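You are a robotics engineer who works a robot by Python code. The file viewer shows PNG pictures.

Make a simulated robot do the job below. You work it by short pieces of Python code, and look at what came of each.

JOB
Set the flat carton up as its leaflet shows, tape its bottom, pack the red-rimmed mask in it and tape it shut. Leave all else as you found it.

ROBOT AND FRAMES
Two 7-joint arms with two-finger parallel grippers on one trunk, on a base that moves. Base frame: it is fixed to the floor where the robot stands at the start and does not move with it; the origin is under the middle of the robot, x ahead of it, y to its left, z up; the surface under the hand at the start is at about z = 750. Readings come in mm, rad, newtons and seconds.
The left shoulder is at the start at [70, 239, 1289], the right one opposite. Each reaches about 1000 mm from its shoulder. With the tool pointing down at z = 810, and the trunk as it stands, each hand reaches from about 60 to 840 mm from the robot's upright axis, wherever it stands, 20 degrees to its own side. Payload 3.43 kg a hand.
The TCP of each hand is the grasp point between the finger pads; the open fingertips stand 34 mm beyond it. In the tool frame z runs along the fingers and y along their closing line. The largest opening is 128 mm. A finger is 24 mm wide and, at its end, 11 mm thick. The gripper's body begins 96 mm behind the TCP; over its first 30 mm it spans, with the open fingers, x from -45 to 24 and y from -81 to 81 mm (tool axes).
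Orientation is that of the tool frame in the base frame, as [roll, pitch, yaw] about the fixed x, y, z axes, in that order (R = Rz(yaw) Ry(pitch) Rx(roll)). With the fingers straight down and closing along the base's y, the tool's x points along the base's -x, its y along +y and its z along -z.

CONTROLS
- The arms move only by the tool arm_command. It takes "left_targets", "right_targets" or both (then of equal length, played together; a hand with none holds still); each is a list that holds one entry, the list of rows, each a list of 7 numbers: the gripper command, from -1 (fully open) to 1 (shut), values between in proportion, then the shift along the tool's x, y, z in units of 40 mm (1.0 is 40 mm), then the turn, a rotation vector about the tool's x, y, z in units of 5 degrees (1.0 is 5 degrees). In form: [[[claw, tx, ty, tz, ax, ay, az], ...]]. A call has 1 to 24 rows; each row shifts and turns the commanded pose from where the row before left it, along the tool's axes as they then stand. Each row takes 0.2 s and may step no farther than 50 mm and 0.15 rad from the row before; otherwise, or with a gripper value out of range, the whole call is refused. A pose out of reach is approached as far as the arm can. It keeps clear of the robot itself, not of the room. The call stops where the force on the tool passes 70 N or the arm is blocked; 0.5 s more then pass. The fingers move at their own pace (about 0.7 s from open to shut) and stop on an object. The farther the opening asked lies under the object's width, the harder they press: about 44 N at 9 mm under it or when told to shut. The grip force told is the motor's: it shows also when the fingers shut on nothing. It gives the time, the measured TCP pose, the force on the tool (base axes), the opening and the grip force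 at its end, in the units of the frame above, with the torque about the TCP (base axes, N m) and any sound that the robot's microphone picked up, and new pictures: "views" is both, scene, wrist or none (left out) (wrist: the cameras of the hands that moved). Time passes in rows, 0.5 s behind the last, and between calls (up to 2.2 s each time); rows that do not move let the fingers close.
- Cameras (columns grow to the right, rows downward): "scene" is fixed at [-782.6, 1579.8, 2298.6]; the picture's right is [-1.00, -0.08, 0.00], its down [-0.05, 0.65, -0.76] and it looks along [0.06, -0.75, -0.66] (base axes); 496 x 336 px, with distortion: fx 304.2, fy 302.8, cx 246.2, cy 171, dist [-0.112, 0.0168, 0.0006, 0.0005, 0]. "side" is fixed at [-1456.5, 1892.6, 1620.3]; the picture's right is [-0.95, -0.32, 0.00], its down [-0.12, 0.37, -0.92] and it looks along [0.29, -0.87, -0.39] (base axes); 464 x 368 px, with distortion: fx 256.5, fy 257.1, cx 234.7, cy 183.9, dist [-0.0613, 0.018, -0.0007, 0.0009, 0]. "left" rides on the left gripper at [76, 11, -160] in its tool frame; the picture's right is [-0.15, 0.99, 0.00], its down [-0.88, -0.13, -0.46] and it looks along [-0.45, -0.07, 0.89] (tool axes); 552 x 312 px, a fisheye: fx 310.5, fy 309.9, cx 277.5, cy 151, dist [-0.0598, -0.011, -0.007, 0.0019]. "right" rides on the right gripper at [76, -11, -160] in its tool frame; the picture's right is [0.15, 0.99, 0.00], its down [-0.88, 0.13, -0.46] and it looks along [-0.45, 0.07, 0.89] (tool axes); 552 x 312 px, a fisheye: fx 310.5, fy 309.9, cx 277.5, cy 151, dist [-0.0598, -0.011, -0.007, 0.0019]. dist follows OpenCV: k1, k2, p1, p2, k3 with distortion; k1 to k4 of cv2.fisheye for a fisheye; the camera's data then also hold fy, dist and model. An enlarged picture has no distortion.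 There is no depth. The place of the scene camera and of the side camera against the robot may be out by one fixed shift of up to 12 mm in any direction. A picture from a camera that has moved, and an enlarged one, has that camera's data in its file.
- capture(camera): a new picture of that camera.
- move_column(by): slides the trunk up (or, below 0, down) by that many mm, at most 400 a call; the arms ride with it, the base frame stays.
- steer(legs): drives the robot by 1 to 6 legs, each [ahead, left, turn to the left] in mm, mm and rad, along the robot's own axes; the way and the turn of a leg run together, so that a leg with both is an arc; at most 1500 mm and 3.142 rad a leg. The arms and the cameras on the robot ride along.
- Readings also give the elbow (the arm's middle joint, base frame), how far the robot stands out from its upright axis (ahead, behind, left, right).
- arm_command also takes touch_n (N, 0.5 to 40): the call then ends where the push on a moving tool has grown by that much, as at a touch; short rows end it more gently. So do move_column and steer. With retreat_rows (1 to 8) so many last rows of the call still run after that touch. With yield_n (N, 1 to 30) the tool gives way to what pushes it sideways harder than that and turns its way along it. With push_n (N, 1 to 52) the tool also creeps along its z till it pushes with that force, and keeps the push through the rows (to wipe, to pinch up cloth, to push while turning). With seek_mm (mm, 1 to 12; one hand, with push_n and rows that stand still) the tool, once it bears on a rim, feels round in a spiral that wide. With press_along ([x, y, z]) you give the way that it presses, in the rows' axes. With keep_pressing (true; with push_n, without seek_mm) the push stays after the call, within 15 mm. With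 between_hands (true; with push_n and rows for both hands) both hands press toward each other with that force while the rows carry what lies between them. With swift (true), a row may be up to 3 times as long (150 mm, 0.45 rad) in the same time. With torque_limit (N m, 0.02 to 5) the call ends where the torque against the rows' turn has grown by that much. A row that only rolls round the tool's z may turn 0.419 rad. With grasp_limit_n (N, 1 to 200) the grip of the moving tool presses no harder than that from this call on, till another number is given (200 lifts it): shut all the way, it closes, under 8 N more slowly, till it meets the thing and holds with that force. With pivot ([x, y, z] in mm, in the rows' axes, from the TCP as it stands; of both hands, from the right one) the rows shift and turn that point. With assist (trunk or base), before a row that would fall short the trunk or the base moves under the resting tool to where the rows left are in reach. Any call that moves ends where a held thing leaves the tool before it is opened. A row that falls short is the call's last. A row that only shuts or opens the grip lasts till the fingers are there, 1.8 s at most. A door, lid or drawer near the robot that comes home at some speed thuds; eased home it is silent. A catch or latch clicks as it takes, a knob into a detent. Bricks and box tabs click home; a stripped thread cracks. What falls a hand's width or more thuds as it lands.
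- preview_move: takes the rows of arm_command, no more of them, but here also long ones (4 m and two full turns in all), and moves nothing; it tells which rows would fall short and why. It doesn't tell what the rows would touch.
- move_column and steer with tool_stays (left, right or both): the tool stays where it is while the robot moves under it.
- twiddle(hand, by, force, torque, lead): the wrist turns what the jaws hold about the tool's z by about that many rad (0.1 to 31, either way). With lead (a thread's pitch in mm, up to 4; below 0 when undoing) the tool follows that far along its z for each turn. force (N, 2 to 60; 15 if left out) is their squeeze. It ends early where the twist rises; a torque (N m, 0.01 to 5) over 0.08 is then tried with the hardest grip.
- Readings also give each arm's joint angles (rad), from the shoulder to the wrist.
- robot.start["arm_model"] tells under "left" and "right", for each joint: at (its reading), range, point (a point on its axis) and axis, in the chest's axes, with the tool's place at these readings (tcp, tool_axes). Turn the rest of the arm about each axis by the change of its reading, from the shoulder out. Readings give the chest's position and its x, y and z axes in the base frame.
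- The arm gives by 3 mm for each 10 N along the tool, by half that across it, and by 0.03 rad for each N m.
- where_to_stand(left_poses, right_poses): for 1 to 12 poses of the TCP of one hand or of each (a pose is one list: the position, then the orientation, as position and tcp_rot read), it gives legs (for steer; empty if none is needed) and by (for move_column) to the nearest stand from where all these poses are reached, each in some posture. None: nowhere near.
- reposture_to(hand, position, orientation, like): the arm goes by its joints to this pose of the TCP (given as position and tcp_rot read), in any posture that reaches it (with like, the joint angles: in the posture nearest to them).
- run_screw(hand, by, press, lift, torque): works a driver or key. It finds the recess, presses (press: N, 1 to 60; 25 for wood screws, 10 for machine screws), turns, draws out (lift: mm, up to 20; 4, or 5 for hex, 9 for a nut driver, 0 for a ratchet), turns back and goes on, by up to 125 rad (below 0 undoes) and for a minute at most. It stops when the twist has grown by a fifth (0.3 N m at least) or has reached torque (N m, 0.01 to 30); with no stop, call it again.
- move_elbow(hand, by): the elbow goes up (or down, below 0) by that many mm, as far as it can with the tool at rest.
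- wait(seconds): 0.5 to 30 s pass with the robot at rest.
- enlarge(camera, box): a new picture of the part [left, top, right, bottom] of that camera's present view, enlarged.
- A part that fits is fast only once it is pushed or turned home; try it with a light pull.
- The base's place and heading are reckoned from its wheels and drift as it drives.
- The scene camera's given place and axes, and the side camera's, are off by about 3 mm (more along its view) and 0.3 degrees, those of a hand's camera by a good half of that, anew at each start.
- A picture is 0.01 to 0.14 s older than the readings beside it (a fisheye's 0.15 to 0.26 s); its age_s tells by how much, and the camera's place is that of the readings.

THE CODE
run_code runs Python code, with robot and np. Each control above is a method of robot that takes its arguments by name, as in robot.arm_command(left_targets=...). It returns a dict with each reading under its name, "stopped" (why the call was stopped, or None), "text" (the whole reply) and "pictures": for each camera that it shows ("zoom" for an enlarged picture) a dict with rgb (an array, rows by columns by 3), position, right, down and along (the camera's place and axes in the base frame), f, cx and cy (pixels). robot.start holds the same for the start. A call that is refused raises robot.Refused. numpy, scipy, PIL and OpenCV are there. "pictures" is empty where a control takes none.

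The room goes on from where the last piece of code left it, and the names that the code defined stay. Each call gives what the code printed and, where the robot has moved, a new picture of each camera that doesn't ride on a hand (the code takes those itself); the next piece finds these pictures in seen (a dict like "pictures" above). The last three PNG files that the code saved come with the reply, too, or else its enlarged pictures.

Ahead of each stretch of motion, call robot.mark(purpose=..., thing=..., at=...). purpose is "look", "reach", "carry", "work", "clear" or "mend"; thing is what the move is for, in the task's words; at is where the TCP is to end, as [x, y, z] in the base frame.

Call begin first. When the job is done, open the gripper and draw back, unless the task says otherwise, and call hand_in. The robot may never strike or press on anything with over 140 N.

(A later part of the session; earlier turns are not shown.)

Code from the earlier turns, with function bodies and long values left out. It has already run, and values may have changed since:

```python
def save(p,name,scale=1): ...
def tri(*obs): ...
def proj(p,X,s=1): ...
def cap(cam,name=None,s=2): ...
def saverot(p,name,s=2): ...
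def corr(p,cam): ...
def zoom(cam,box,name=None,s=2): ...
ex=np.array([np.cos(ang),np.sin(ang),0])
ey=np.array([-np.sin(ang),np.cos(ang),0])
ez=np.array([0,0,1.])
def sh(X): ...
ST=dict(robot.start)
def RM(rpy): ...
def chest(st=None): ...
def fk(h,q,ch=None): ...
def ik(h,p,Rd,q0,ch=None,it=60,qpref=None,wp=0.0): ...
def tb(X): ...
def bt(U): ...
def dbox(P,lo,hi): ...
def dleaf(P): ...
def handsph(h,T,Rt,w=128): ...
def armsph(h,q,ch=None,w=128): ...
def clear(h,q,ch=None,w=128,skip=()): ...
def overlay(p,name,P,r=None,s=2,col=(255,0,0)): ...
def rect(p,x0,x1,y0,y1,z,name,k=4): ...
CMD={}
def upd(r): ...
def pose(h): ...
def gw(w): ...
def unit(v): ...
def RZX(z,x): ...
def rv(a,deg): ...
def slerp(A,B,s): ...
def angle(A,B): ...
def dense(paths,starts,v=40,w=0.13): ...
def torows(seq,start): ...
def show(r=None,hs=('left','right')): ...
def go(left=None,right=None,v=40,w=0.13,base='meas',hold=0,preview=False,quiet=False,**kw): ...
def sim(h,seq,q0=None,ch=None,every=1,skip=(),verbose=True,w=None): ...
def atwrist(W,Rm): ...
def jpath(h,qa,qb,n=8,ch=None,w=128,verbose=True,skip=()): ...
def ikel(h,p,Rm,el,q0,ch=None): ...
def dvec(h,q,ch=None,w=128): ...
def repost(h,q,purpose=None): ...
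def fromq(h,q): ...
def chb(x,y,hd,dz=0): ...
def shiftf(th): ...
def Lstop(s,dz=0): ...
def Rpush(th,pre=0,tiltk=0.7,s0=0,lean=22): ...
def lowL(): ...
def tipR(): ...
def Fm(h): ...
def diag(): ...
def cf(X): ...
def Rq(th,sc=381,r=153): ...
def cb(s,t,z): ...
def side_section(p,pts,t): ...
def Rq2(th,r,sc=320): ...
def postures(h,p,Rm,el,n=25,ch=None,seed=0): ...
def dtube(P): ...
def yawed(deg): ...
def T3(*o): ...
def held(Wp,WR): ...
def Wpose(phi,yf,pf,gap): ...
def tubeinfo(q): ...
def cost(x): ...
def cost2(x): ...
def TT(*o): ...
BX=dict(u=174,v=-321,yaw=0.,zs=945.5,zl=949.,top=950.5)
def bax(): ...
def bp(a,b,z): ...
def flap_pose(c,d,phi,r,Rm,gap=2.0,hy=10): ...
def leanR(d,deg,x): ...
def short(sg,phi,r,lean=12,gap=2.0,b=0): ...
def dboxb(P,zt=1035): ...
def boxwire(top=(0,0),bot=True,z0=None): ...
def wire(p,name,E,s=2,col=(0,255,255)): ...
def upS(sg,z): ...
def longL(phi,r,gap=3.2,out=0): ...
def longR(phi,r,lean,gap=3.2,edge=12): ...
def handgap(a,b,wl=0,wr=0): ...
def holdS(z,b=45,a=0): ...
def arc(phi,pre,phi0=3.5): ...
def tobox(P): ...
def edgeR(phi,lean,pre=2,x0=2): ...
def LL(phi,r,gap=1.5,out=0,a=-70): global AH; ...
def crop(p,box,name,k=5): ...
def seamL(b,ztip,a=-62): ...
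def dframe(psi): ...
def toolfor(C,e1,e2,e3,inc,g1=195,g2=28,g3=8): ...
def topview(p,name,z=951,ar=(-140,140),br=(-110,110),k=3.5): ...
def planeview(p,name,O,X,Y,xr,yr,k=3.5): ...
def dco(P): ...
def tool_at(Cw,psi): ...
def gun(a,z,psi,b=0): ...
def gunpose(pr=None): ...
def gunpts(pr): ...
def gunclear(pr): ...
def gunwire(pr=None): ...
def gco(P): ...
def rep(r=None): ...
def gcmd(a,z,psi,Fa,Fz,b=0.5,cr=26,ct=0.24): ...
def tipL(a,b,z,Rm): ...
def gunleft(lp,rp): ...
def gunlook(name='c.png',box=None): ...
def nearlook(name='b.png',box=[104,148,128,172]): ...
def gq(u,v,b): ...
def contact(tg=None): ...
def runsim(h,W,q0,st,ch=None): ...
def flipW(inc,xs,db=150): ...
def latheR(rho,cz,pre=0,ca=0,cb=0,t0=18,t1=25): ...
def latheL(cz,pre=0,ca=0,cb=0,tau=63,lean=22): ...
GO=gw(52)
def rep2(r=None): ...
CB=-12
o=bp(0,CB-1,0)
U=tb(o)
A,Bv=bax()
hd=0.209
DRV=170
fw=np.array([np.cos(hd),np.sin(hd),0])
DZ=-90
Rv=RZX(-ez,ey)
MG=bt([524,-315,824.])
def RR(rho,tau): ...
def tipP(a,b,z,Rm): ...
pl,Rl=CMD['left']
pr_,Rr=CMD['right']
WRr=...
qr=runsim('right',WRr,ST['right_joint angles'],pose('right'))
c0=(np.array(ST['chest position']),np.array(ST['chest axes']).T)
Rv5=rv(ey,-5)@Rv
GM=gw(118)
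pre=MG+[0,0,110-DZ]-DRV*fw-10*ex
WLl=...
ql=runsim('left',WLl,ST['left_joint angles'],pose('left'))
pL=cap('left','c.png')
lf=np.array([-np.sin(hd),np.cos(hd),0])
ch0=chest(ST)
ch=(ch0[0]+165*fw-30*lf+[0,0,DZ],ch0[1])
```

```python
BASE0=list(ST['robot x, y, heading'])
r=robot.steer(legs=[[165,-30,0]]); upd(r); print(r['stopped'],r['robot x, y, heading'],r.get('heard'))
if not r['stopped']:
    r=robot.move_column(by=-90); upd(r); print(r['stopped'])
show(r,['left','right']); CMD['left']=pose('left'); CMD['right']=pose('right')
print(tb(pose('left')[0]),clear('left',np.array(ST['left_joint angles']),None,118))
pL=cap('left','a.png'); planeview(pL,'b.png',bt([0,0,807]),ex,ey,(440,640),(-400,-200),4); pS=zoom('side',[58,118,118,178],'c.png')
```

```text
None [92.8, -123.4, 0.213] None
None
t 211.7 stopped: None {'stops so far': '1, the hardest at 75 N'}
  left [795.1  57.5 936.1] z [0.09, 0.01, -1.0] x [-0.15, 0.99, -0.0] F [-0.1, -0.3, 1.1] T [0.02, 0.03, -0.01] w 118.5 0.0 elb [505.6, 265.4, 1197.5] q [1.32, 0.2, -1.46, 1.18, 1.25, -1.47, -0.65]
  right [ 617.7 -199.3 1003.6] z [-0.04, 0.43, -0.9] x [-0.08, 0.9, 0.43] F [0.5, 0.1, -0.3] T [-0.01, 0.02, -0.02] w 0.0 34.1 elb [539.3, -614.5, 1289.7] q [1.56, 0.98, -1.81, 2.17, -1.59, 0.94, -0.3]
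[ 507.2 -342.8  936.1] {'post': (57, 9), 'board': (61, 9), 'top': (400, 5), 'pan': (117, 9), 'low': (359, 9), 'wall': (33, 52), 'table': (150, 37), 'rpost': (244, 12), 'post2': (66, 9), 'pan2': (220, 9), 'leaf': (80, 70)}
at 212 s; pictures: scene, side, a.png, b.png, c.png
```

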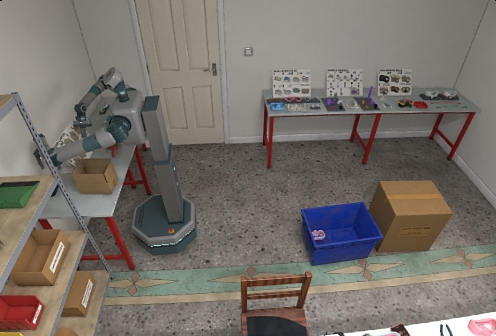

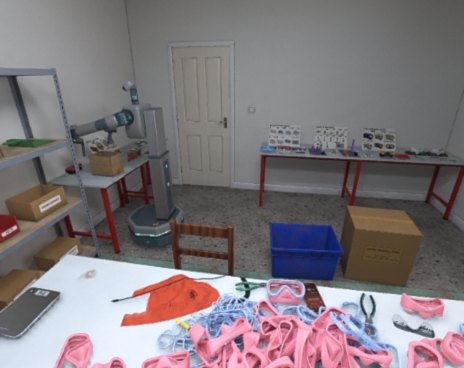

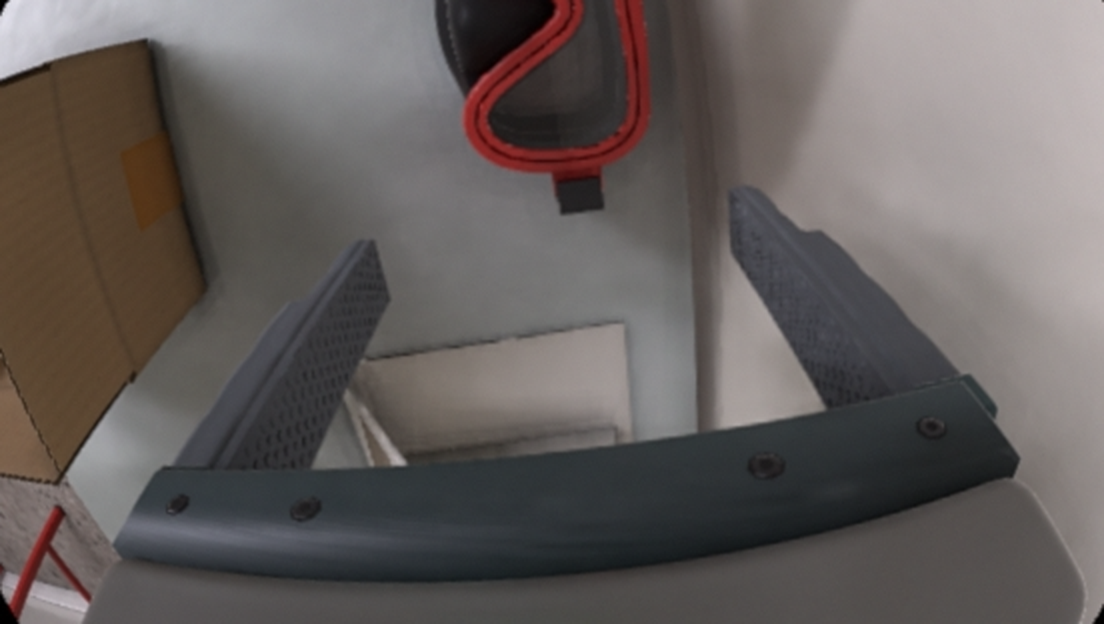

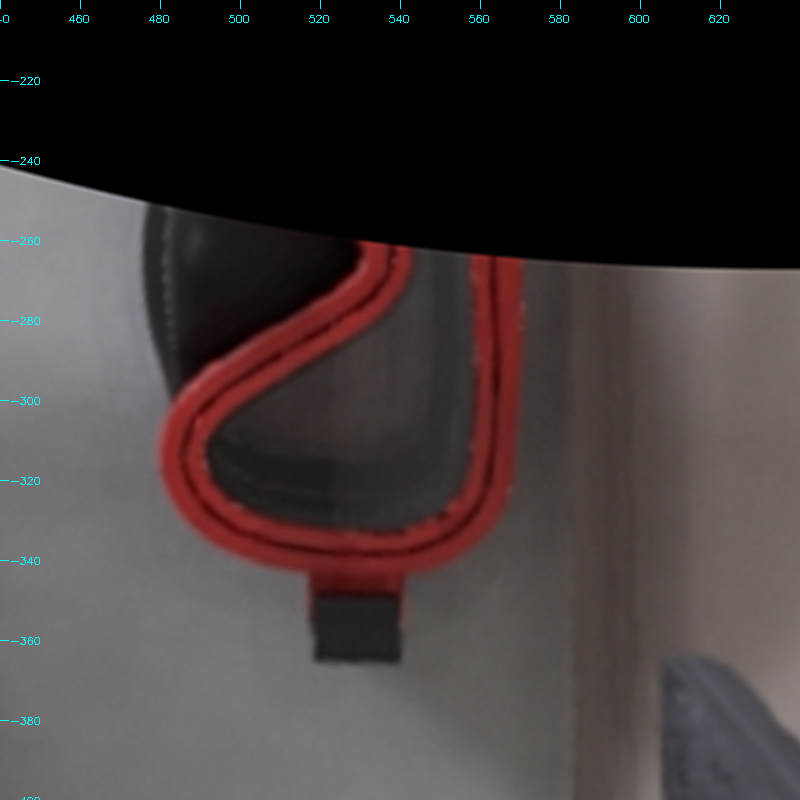

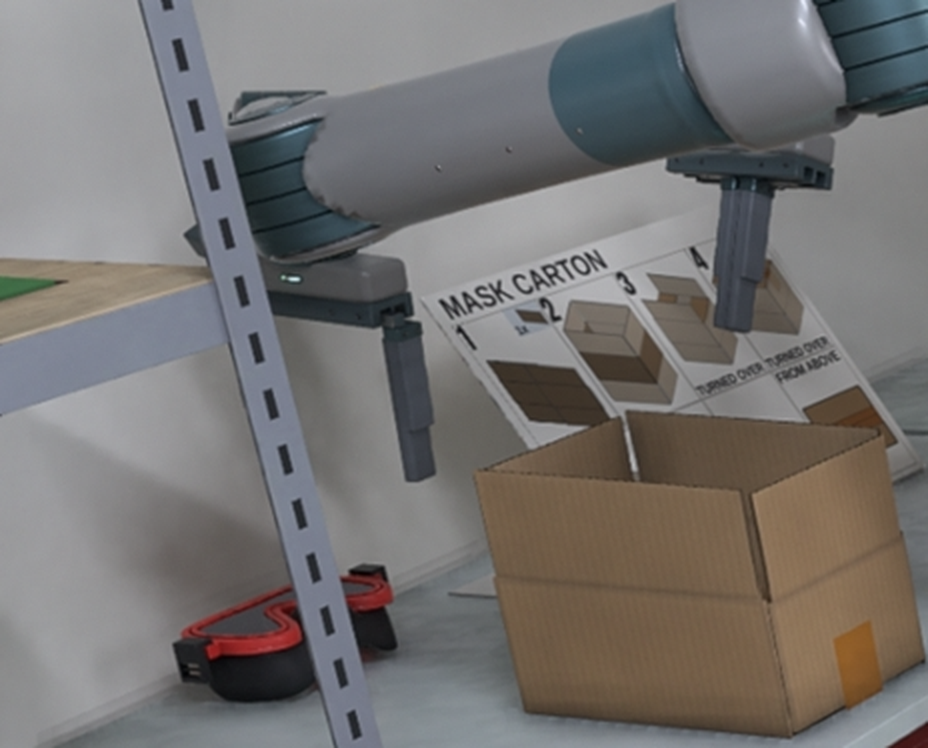

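```python
Rm_=rv(ez,-1.5)@Rv5; MG=bt([523,-312,819.])
robot.mark(purpose='reach',thing='red-rimmed mask',at=MG.tolist())
r=go(left=[(MG-55*Rm_[:,2],Rm_,gw(114)),(MG,Rm_,gw(112))],v=[25,14])
print(clear('left',np.array(ST['left_joint angles']),None,112))
if not r['stopped'] and np.linalg.norm(ST['left_contact_force'])<3:
    r=go(left=[(None,None,1)],base='cmd',grasp_limit_n=22,hold=2)
pL=cap('left','a.png'); pS=zoom('side',[62,150,92,179],'c.png')
```

```text
t 213.6 stopped: None {"left joints allow a turn about the tool's z of": [2.094, -4.014], 'stops so far': '1, the hardest at 75 N'}
  left [806.   91.4 817.6] z [0.08, 0.01, -1.0] x [-0.12, 0.99, -0.0] F [0.0, -0.3, 0.2] T [-0.01, 0.02, -0.01] w 112.3 0.0 elb [491.3, 244.4, 1137.1] q [1.18, 0.16, -1.48, 0.93, 1.18, -1.29, -0.85]
{'post': (78, 9), 'board': (78, 9), 'top': (439, 4), 'pan': (141, 9), 'low': (305, 83), 'wall': (19, 53), 'table': (32, 36), 'rpost': (239, 83), 'post2': (81, 9), 'pan2': (244, 9), 'leaf': (100, 82)}
t 215.5 stopped: None {'left_mean force': [0.23, -0.33, 1.08], 'right_mean force': [0.07, 0.17, 0.01], "left joints allow a turn about the tool's z of": [2.094, -4.014], 'stops so far': '1, the hardest at 75 N'}
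  left [806.6  90.8 818.4] z [0.09, 0.01, -1.0] x [-0.12, 0.99, 0.0] F [0.8, -0.8, 3.6] T [0.0, -0.04, -0.02] w 88.7 20.5 elb [490.8, 245.5, 1137.2] q [1.18, 0.16, -1.48, 0.94, 1.17, -1.29, -0.84]
at 216 s; pictures: scene, side, a.png, c.png
```

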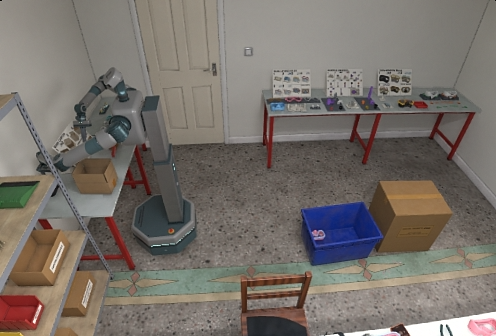

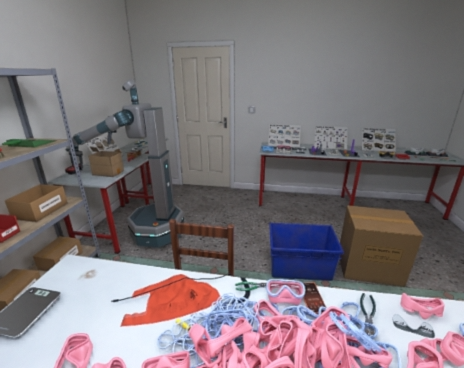

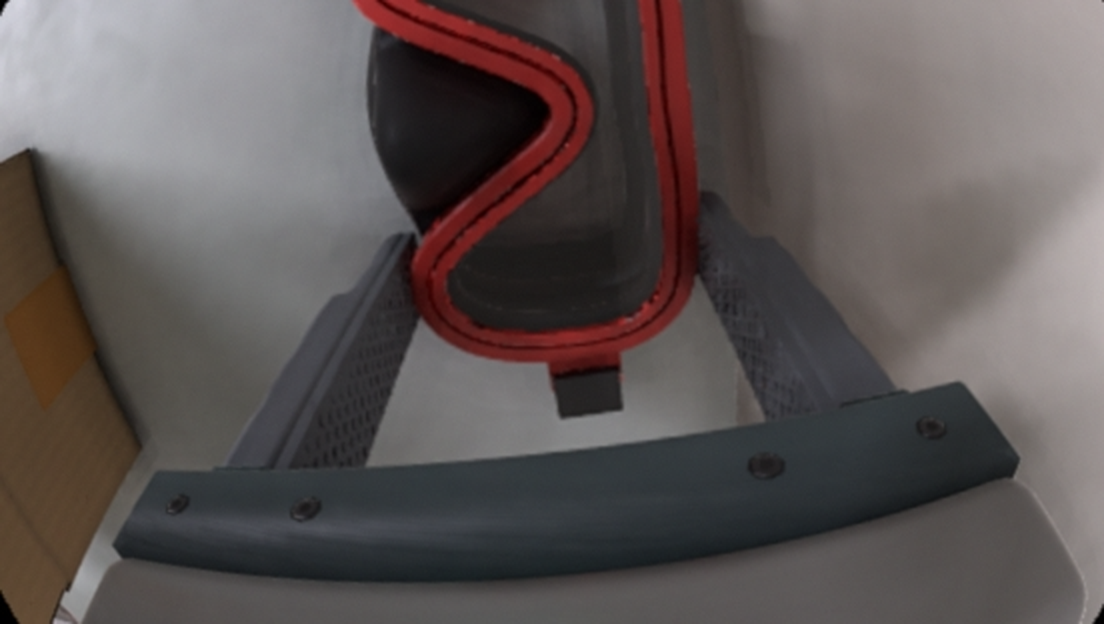

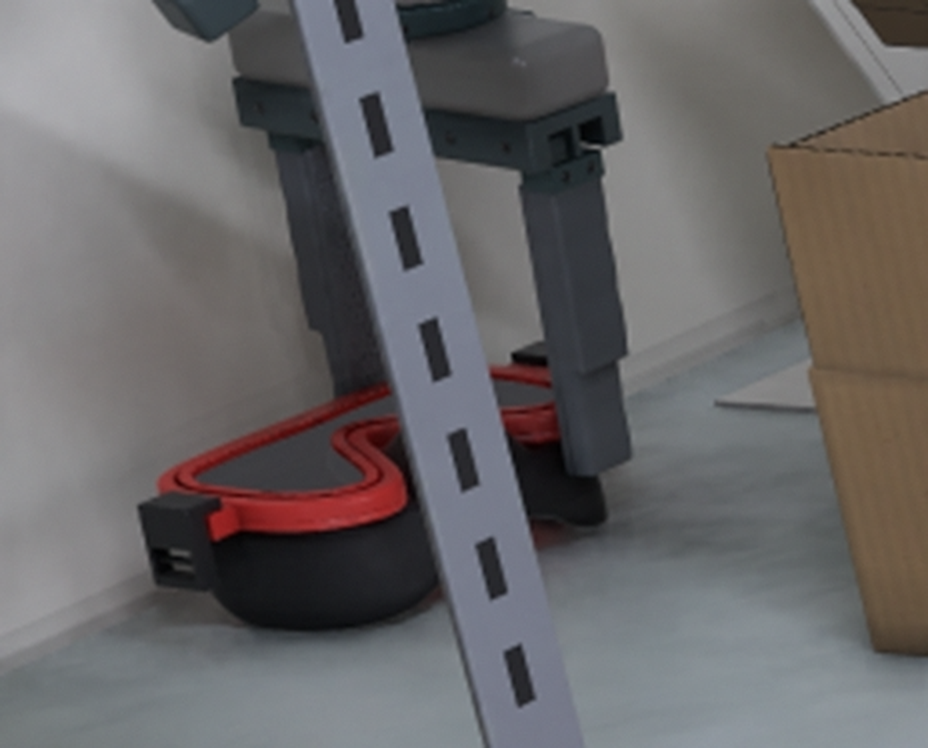

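```python
MGR=pose('left')
W=[(MGR[0]+[0,0,35],MGR[1],1),(bt([512,-328,930.]),MGR[1],1),(bt([510,-345,1040.]),MGR[1],1)]
q=runsim('left',W,ST['left_joint angles'],pose('left'))
robot.mark(purpose='carry',thing='red-rimmed mask',at=bp(-46,0,826).tolist())
r=go(left=W,v=[14,32,34],hold=1)
ch0=chest(ST); hd=ST['robot x, y, heading'][2]; fw=np.array([np.cos(hd),np.sin(hd),0]); lf=np.array([-np.sin(hd),np.cos(hd),0])
print([ (s,clear('left',np.array(ST['left_joint angles']),(ch0[0]-s*(165*fw-30*lf),ch0[1]),90)['post'][0]) for s in (0,.25,.5,.75,1)])
pL=cap('left','a.png'); pS=zoom('side',[50,118,110,178],'c.png')
```

```text
[807.  91. 853.] err 0 elb [ 495.  247. 1155.] wr [ 786.   88. 1089.] [1.21, 0.17, -1.47, 0.97, 1.2, -1.34, -0.84] [('wall', (15, 80)), ('table', (68, 36))]
   [798.  73. 930.] err 0 elb [ 502.  264. 1191.] wr [ 777.   70. 1165.] [1.3, 0.21, -1.44, 1.13, 1.23, -1.46, -0.73] [('wall', (27, 80)), ('post', (56, 9))]
   [ 798.   56. 1040.] err 0 elb [ 514.  263. 1249.] wr [ 778.   53. 1275.] [1.43, 0.2, -1.39, 1.2, 1.32, -1.61, -0.68] [('wall', (29, 80)), ('post', (60, 9))]
t 218.2 stopped: None {"left joints allow a turn about the tool's z of": [2.269, -3.84], 'stops so far': '1, the hardest at 75 N'}
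  left [ 797.2   57.2 1039.4] z [0.08, 0.01, -1.0] x [-0.12, 0.99, 0.0] F [0.1, -0.3, -1.5] T [-0.05, 0.0, -0.03] w 88.7 20.4 elb [513.2, 270.6, 1251.2] q [1.44, 0.21, -1.4, 1.23, 1.33, -1.61, -0.66]
[(0, 55), (0.25, 47), (0.5, 44), (0.75, 54), (1, 76)]
at 218 s; pictures: scene, side, a.png, c.png
```

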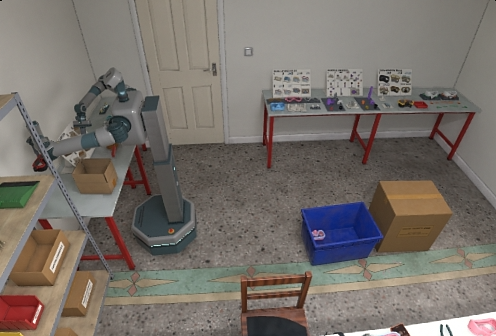

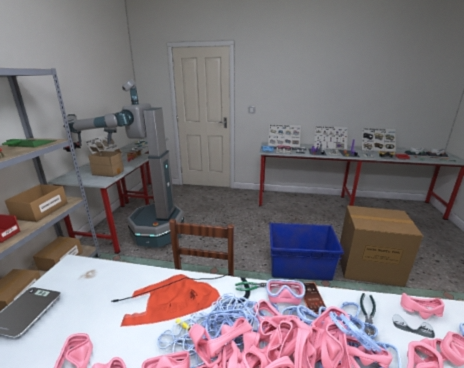

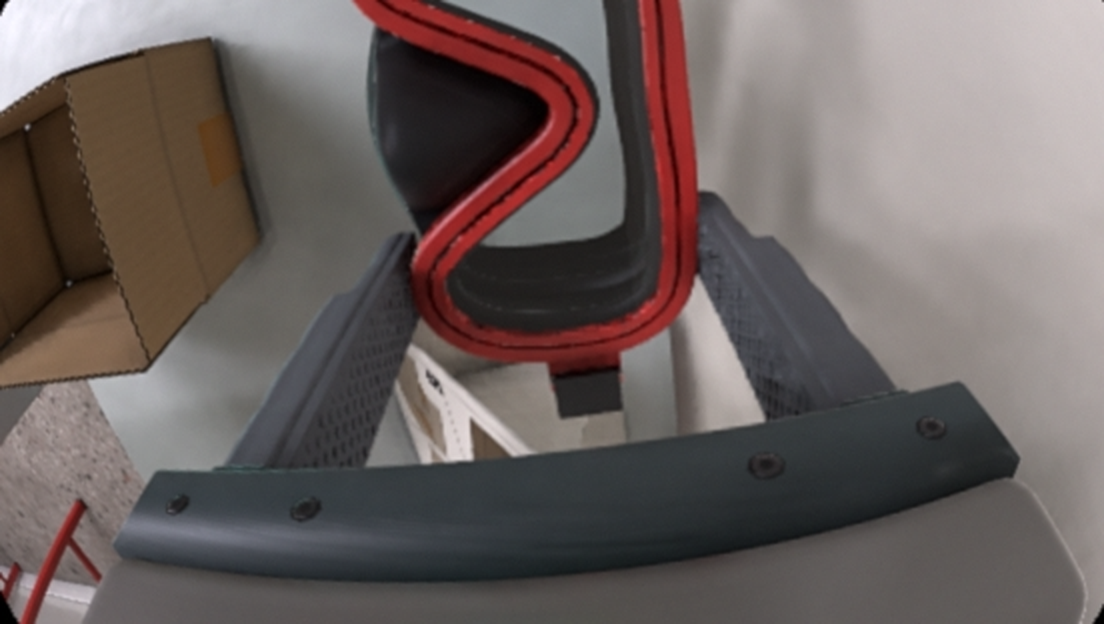

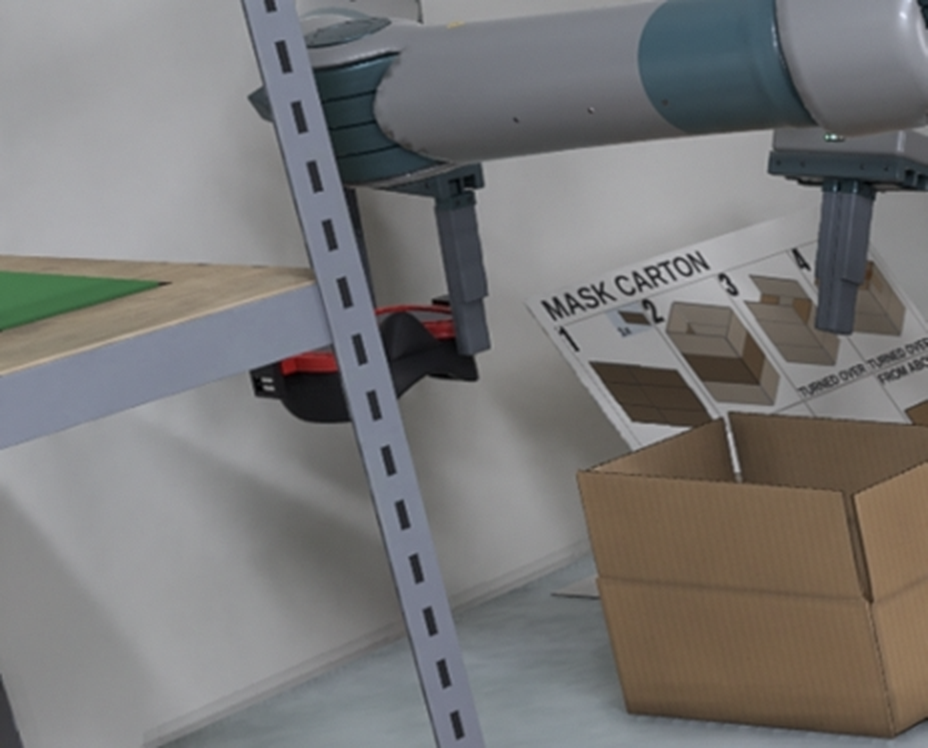

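```python
r=robot.steer(legs=[[-165,16,-0.004]]); upd(r); print(r['stopped'],r['robot x, y, heading'],BASE0)
CMD['left']=pose('left'); CMD['right']=pose('right')
Rb=RZX(-ez,A); 
Rb=rv(A,-2.5*np.sign(1))@Rb if False else Rb
# keep half of the pick tilt so that the mask stays nearly level
Tl=MGR[1].T@ez; print('up in tool',Tl)
Rb=Rb@rv(np.array([1.,0,0]),0)
Mlev=MGR[1]; Rlev=rv(ez,np.degrees(np.arctan2(A[1],A[0])-np.arctan2(Mlev[1,0],Mlev[0,0])))@Mlev
Rb=slerp(RZX(-ez,A),Rlev,0.4); print(Rb[:,2]@Bv)
W=[(bp(-46,0,1040),Rb,1)]
q=runsim('left',W+[(bp(-46,0,826),Rb,1)],ST['left_joint angles'],pose('left'))
print(handgap(W[0][:2],pose('right'),90,0))
r=go(left=W,v=30,w=0.13,hold=1)
pL=cap('left','a.png'); pS=zoom('side',[68,108,158,190],'b.png'); pC=zoom('scene',[62,135,132,205],'c.png'); pR=cap('right')
```

```text
None [-70.1, -140.3, 0.205] [-68.7, -131.7, 0.209]
up in tool [ 0.   0.1 -1. ]
-0.03502989296599393
   [ 406.   49. 1040.] err 0 elb [ 284.  371. 1246.] wr [ 405.   57. 1276.] [1.42, 0.54, -1.45, 2.05, 1.48, -1.63, -1.75] [('post', (67, 10)), ('post2', (67, 10))]
   [406.  49. 826.] err 0 elb [ 256.  353. 1128.] wr [ 405.   57. 1062.] [1.12, 0.51, -1.63, 1.86, 1.12, -1.38, -1.86] [('table', (41, 36)), ('post', (98, 10))]
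170.3676037204743
t 223.7 stopped: None {"left joints allow a turn about the tool's z of": [1.222, -4.712], 'stops so far': '1, the hardest at 75 N'}
  left [ 405.3   49.9 1040. ] z [-0.0, -0.03, -1.0] x [1.0, 0.09, -0.0] F [-0.7, -0.2, -1.1] T [-0.03, 0.07, 0.0] w 88.7 20.6 elb [281.6, 372.7, 1243.3] q [1.41, 0.54, -1.44, 2.06, 1.48, -1.65, -1.74]
at 224 s; pictures: scene, side, a.png, b.png, c.png
```

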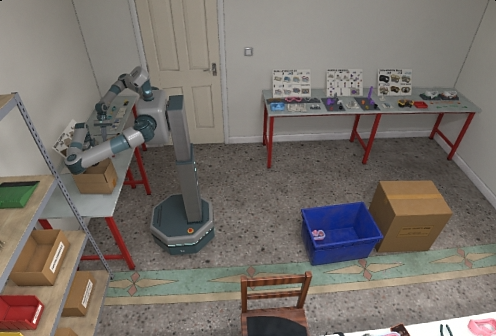

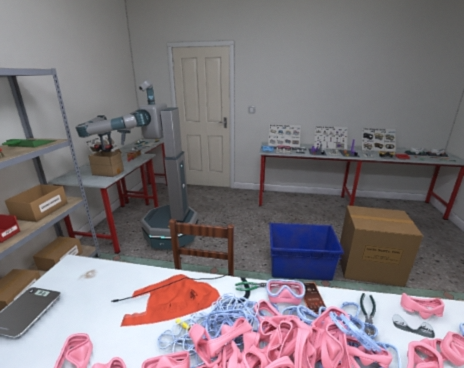

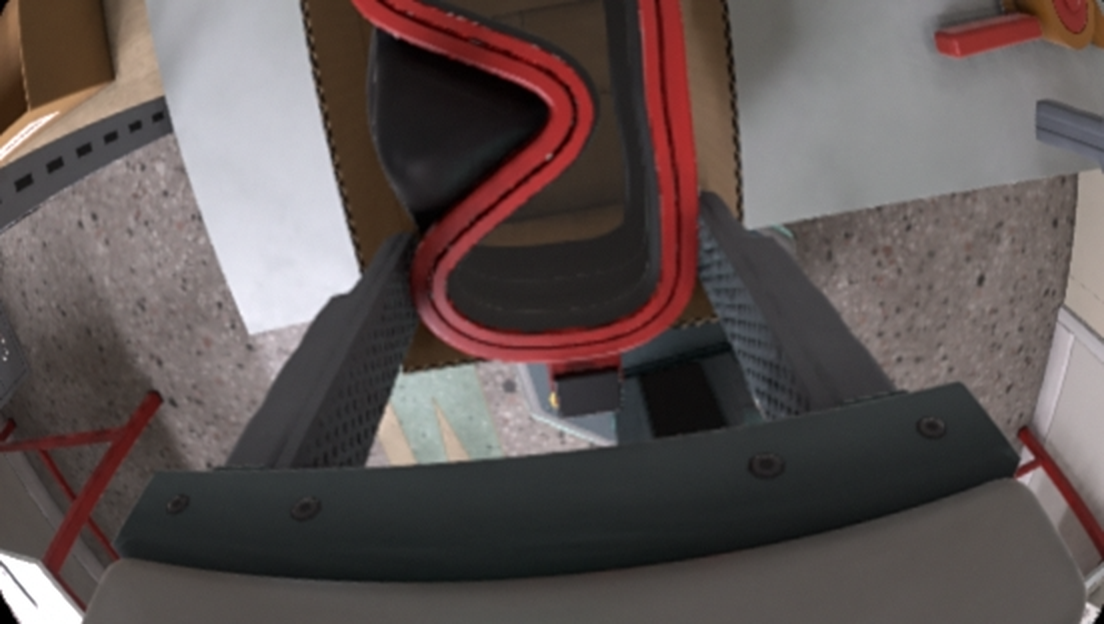

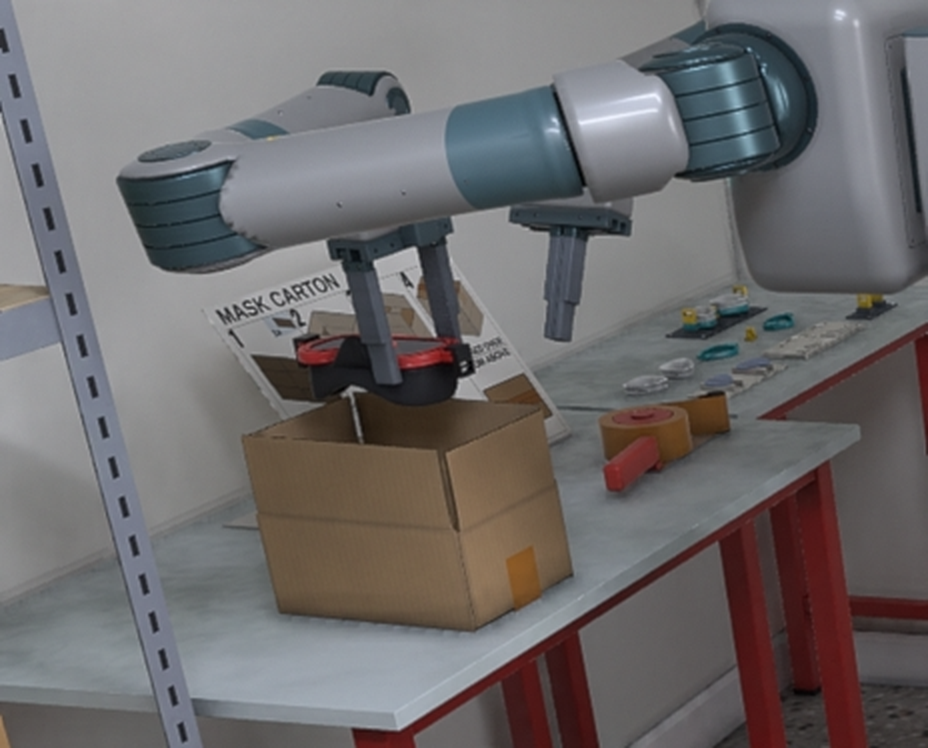

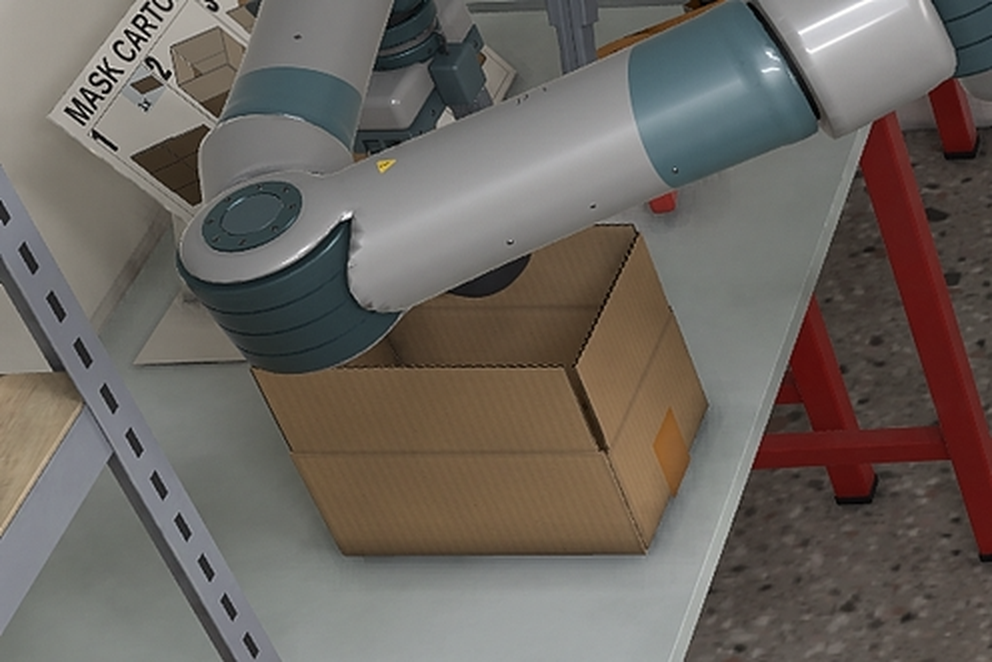

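```python
topview(pL,'a.png',z=947); topview(pR,'b.png',z=947); save(pR,'c.png',2)
print(tobox(pose('left')[0]))
```

```text
[ -46.7    1.3 1040. ]
at 224 s; pictures: a.png, b.png, c.png
```

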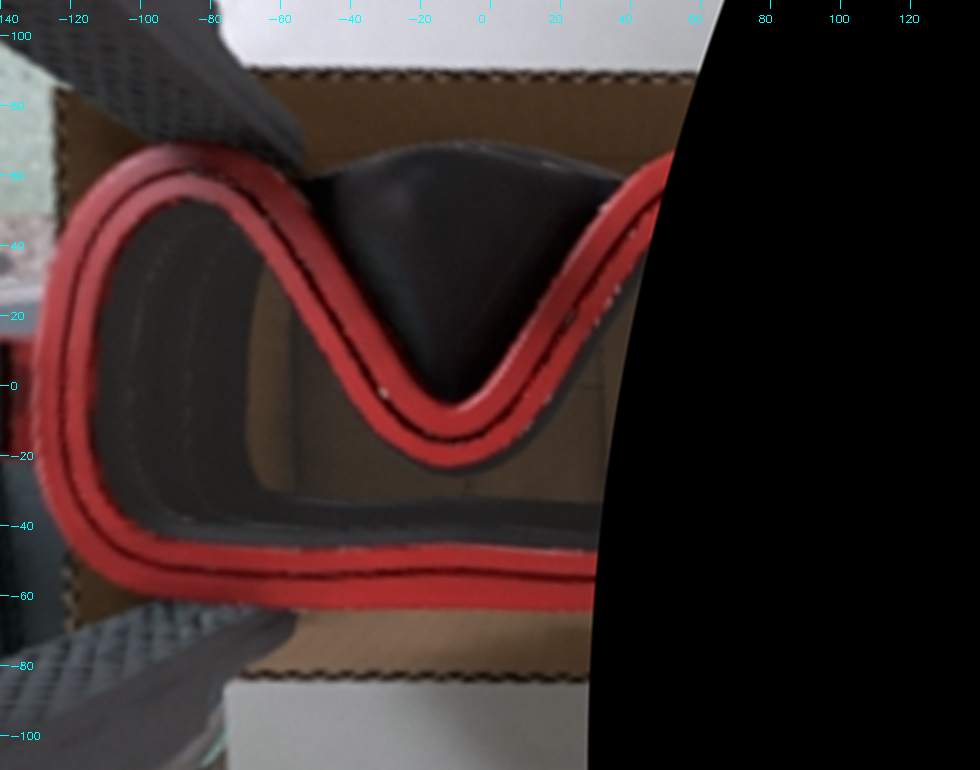

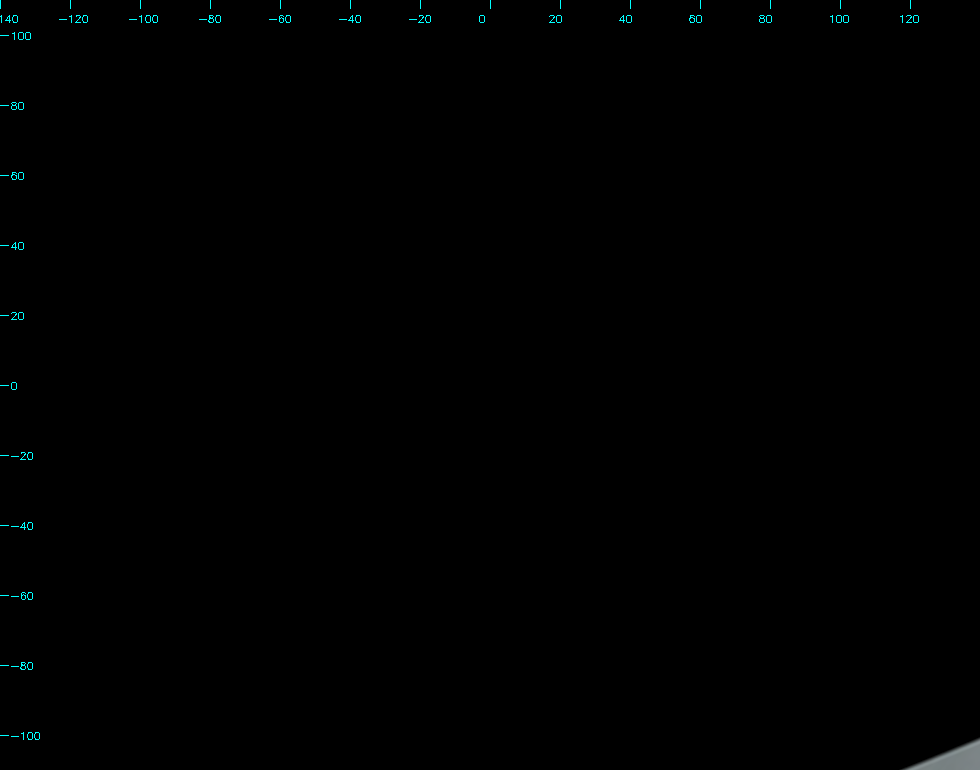

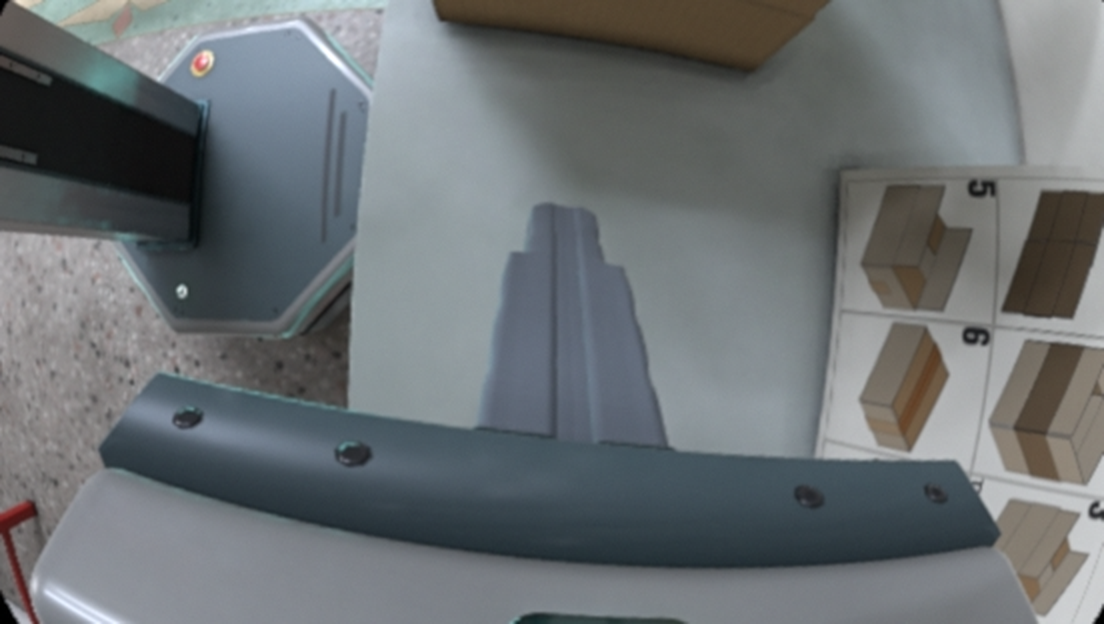

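```python
r=go(left=[(bp(-48,0,985),Rb,1),(bp(-48,0,900),Rb,1),(bp(-48,0,868),Rb,1)],v=[22,26,18])
pL=cap('left','a.png')
if not r['stopped'] and abs(ST['left_contact_force'][2]+1.3)<1.5:
    r=go(left=[(bp(-48,0,818),Rb,1)],v=5,base='cmd',touch_n=3)
print(tobox(pose('left')[0]))
pL=cap('left','b.png'); pS=zoom('side',[78,128,148,188],'c.png')
```

```text
t 225.9 stopped: None {"left joints allow a turn about the tool's z of": [1.222, -5.061], 'stops so far': '1, the hardest at 75 N'}
  left [405.9  47.7 868.7] z [0.01, -0.04, -1.0] x [0.99, 0.1, 0.0] F [-0.1, -1.1, -1.4] T [-0.02, 0.01, 0.03] w 88.6 20.4 elb [261.3, 363.3, 1149.6] q [1.18, 0.52, -1.6, 1.94, 1.17, -1.44, -1.81]
t 228.6 stopped: stopped in row 10 (left hand): the force on the tool changed by as much as was asked; the commanded pose now lies on the row's line, as far along as the tool got {"left joints allow a turn about the tool's z of": [1.222, -5.411], 'stops so far': '1, the hardest at 75 N', 'stopped in row 10 (left hand)': "the force on the tool changed by as much as was asked; the commanded pose now lies on the row's line, as far along as the tool got"}
  left [406.1  47.7 826.5] z [0.01, -0.04, -1.0] x [1.0, 0.1, 0.01] F [-0.2, 0.2, 0.3] T [-0.04, -0.02, 0.0] w 88.7 21.0 elb [255.4, 356.3, 1124.4] q [1.12, 0.51, -1.63, 1.88, 1.11, -1.39, -1.84]
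[-46.1  -0.9 826.5]
at 229 s; pictures: scene, side, a.png, b.png, c.png
```

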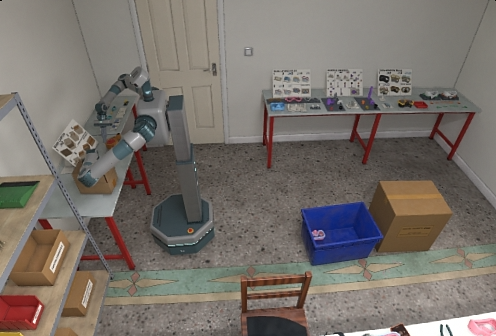

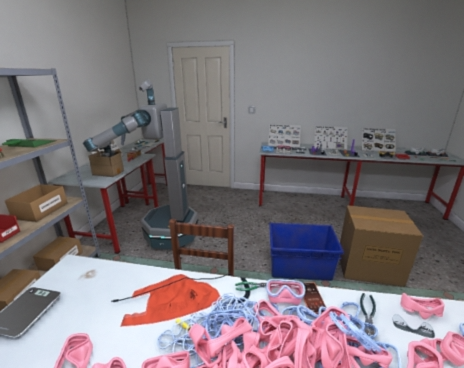

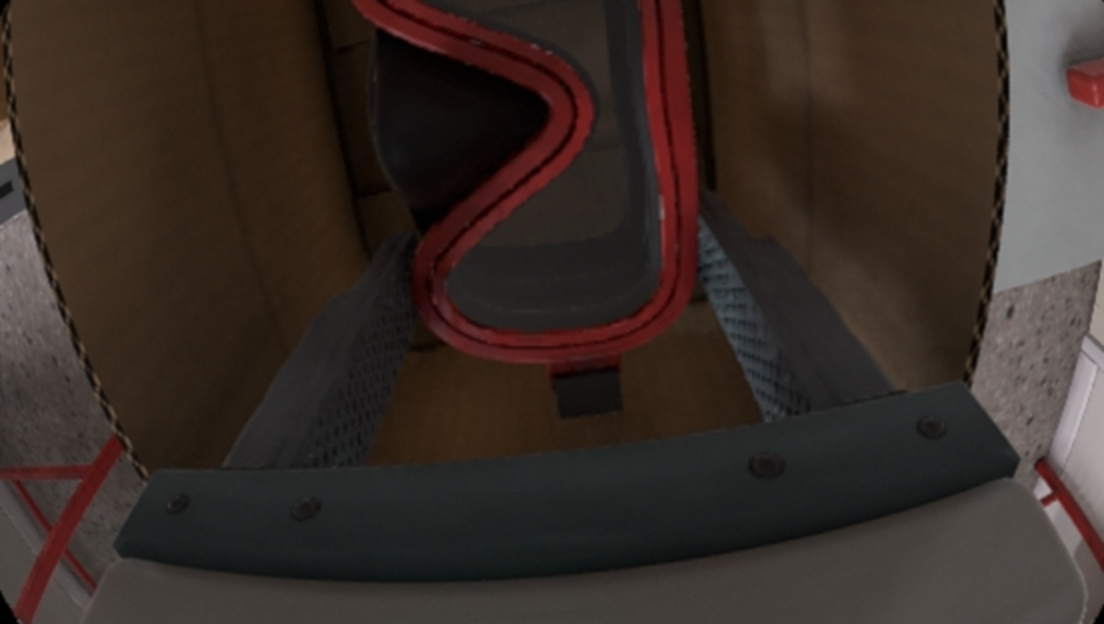

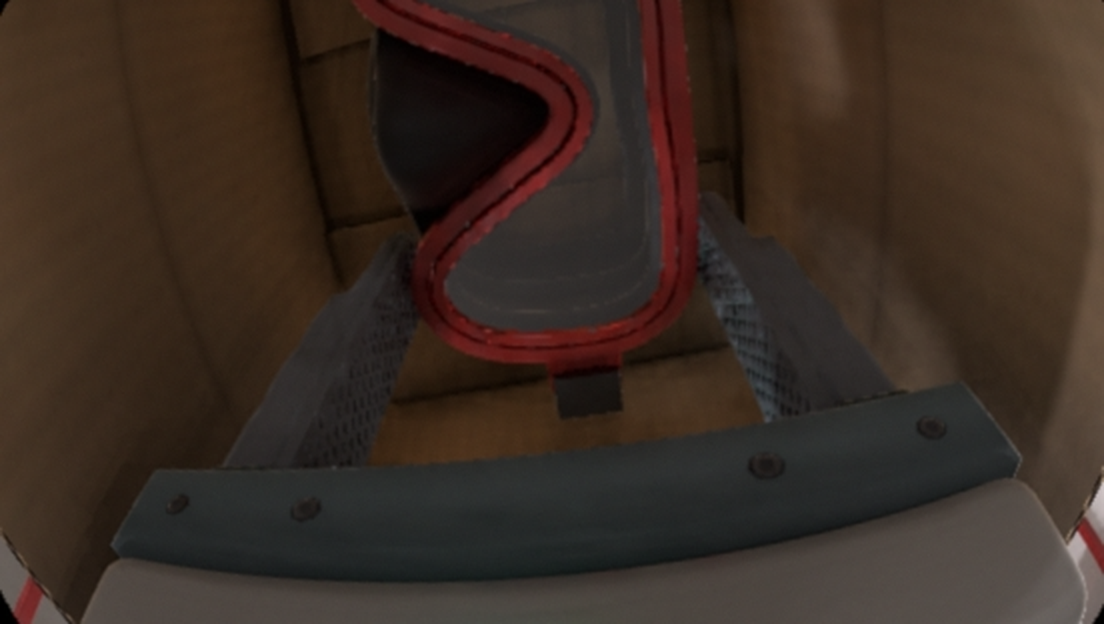

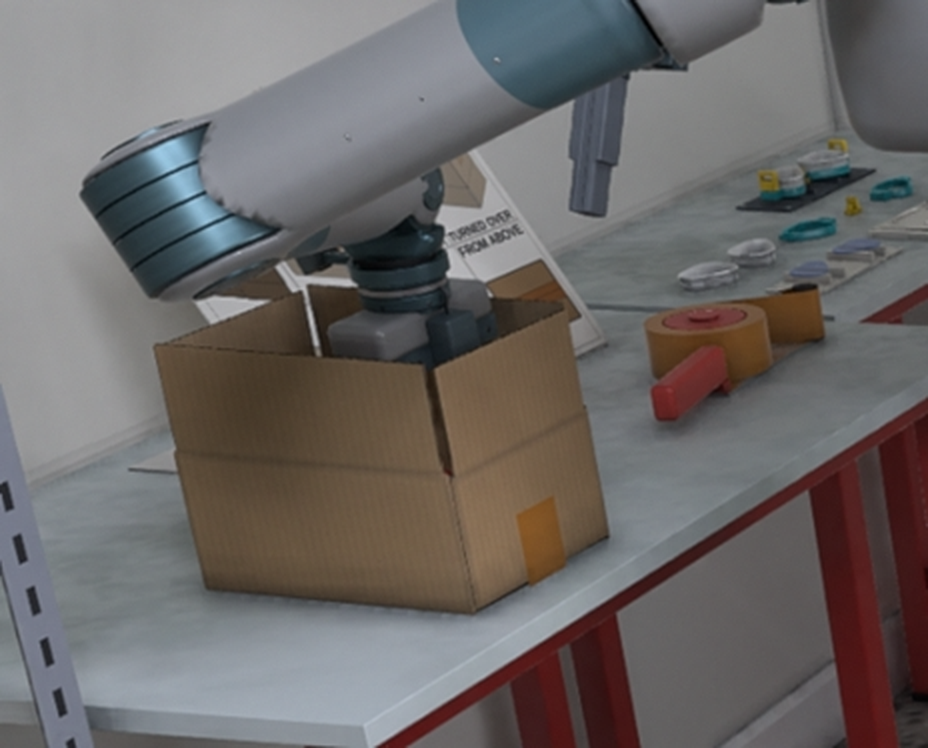

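```python
pC=zoom('scene',[62,135,132,205])
BX['zl']=865.3; BX['zs']=861.5; BX['top']=866.5
wire(pS,'a.png',boxwire((0,0),bot=False)); wire(pC,'b.png',boxwire((0,0),bot=False))
SH2=[(0,68),(15,68),(30,66),(45,62),(60,57),(75,52),(90,48),(102,46),(111,45)]
pl,Rl=pose('left'); pr_,Rr=pose('right')
n0=short(-1,0,68,gap=9); f0=short(1,0,68,gap=9)
WLl=[(pl+[0,0,60],Rl,gw(104)),(pl+[0,0,178],Rl,gw(104)),(bp(-110,0,1012),slerp(Rl,n0[1],.6),0.3),(n0[0]+[0,0,40],n0[1],1),n0+(1,)]
WRr=[(pr_,Rr,1),(bp(70,-215,1020),slerp(Rr,f0[1],.3),1),(bp(135,-95,1020),slerp(Rr,f0[1],.75),1),(f0[0]+[0,0,45],f0[1],1),f0+(1,)]
FL=[short(-1,ph,rr)+(1,) for ph,rr in SH2]; FR=[short(1,ph,rr)+(1,) for ph,rr in SH2]
ql=runsim('left',WLl+FL[2::2],ST['left_joint angles'],pose('left')); qr=runsim('right',WRr+FR[2::2],ST['right_joint angles'],pose('right'))
print([round(handgap(a_[:2],b_[:2],(1-a_[2])*64,0)) for a_,b_ in zip(WLl+FL,WRr+FR)])
print(tobox(n0[0]+34*n0[1][:,2]),tobox(FL[-1][0]+34*n0[1][:,2]))
```

```text
   [406.  48. 886.] err 0 elb [ 263.  363. 1158.] wr [ 404.   58. 1122.] [1.2, 0.52, -1.59, 1.94, 1.2, -1.46, -1.82] [('post', (89, 10)), ('board', (89, 10))]
   [ 406.   48. 1004.] err 0 elb [ 278.  371. 1224.] wr [ 404.   58. 1240.] [1.37, 0.54, -1.48, 2.04, 1.41, -1.59, -1.76] [('post', (72, 10)), ('post2', (72, 10))]
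   [ 342.   43. 1012.] err 0 elb [ 260.  385. 1199.] wr [ 309.   53. 1245.] [1.29, 0.58, -1.42, 2.34, 1.25, -1.67, -0.6] [('post', (96, 10)), ('post2', (96, 10))]
   [ 309.   40. 1003.] err 0 elb [ 263.  367. 1166.] wr [ 260.   35. 1234.] [1.21, 0.53, -1.41, 2.46, 1.14, -1.83, 0.15] [('board', (101, 9)), ('post2', (101, 9))]
   [309.  40. 963.] err 0 elb [ 249.  369. 1141.] wr [ 260.   35. 1194.] [1.14, 0.55, -1.47, 2.43, 1.02, -1.79, 0.11] [('post', (115, 9)), ('board', (115, 9))]
   [353.  44. 957.] err 0 elb [ 251.  371. 1148.] wr [ 304.   39. 1187.] [1.15, 0.55, -1.46, 2.31, 1.02, -1.72, -0.01] [('post', (109, 10)), ('board', (109, 10))]
   [374.  46. 928.] err 0 elb [ 247.  369. 1136.] wr [ 326.   41. 1159.] [1.12, 0.55, -1.48, 2.22, 0.97, -1.66, -0.08] [('post', (111, 10)), ('board', (111, 10))]
   [376.  46. 899.] err 0 elb [ 239.  368. 1121.] wr [ 327.   41. 1130.] [1.08, 0.55, -1.51, 2.18, 0.91, -1.62, -0.1] [('table', (112, 37)), ('post', (118, 10))]
   [372.  46. 886.] err 0 elb [ 235.  368. 1114.] wr [ 323.   41. 1116.] [1.06, 0.55, -1.53, 2.17, 0.88, -1.6, -0.1] [('table', (99, 37)), ('post', (122, 10))]
   [ 455. -217. 1003.] err 0 elb [ 374. -637. 1287.] wr [ 464. -318. 1216.] [1.56, 0.97, -1.81, 2.15, -1.57, 0.95, -0.32] [('table', (219, 52)), ('leaf', (288, 52))]
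   [ 541. -155. 1020.] err 0 elb [ 438. -534. 1306.] wr [ 562. -226. 1244.] [1.62, 0.69, -1.78, 1.77, -1.38, 1.12, -0.43] [('leaf', (216, 52)), ('table', (235, 52))]
   [ 595.  -30. 1020.] err 0 elb [ 473. -344. 1309.] wr [ 634.  -52. 1252.] [1.62, 0.24, -1.8, 1.21, -1.26, 1.37, -0.53] [('leaf', (155, 78)), ('wall', (216, 80))]
   [ 595.   66. 1008.] err 0 elb [ 440. -196. 1287.] wr [ 644.   70. 1239.] [1.56, -0.12, -1.82, 0.7, -1.22, 1.54, -0.66] [('leaf', (175, 78)), ('wall', (196, 80))]
   [595.  66. 963.] err 0 elb [ 435. -188. 1259.] wr [ 644.   70. 1194.] [1.5, -0.14, -1.84, 0.65, -1.25, 1.49, -0.7] [('leaf', (157, 78)), ('table', (176, 52))]
   [551.  62. 957.] err 0 elb [ 451. -226. 1268.] wr [ 600.   66. 1187.] [1.52, -0.04, -1.85, 0.96, -1.26, 1.42, -0.5] [('table', (170, 52)), ('leaf', (185, 78))]
   [529.  60. 928.] err 0 elb [ 452. -235. 1254.] wr [ 578.   64. 1158.] [1.49, -0.03, -1.87, 1.04, -1.29, 1.36, -0.44] [('table', (141, 52)), ('leaf', (189, 78))]
   [528.  60. 899.] err 0 elb [ 449. -230. 1236.] wr [ 577.   64. 1130.] [1.45, -0.04, -1.89, 1.01, -1.31, 1.33, -0.46] [('table', (112, 52)), ('leaf', (178, 78))]
   [531.  60. 886.] err 0 elb [ 445. -225. 1227.] wr [ 580.   64. 1116.] [1.43, -0.05, -1.89, 0.97, -1.31, 1.32, -0.48] [('table', (99, 52)), ('leaf', (171, 78))]
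[171, 143, 143, 174, 174, 160, 123, 87, 60, 43, 38, 41, 44, 47]
[-136.3   -0.   929.5] [-72.8  -0.  852.3]
at 229 s; pictures: a.png, b.png
```

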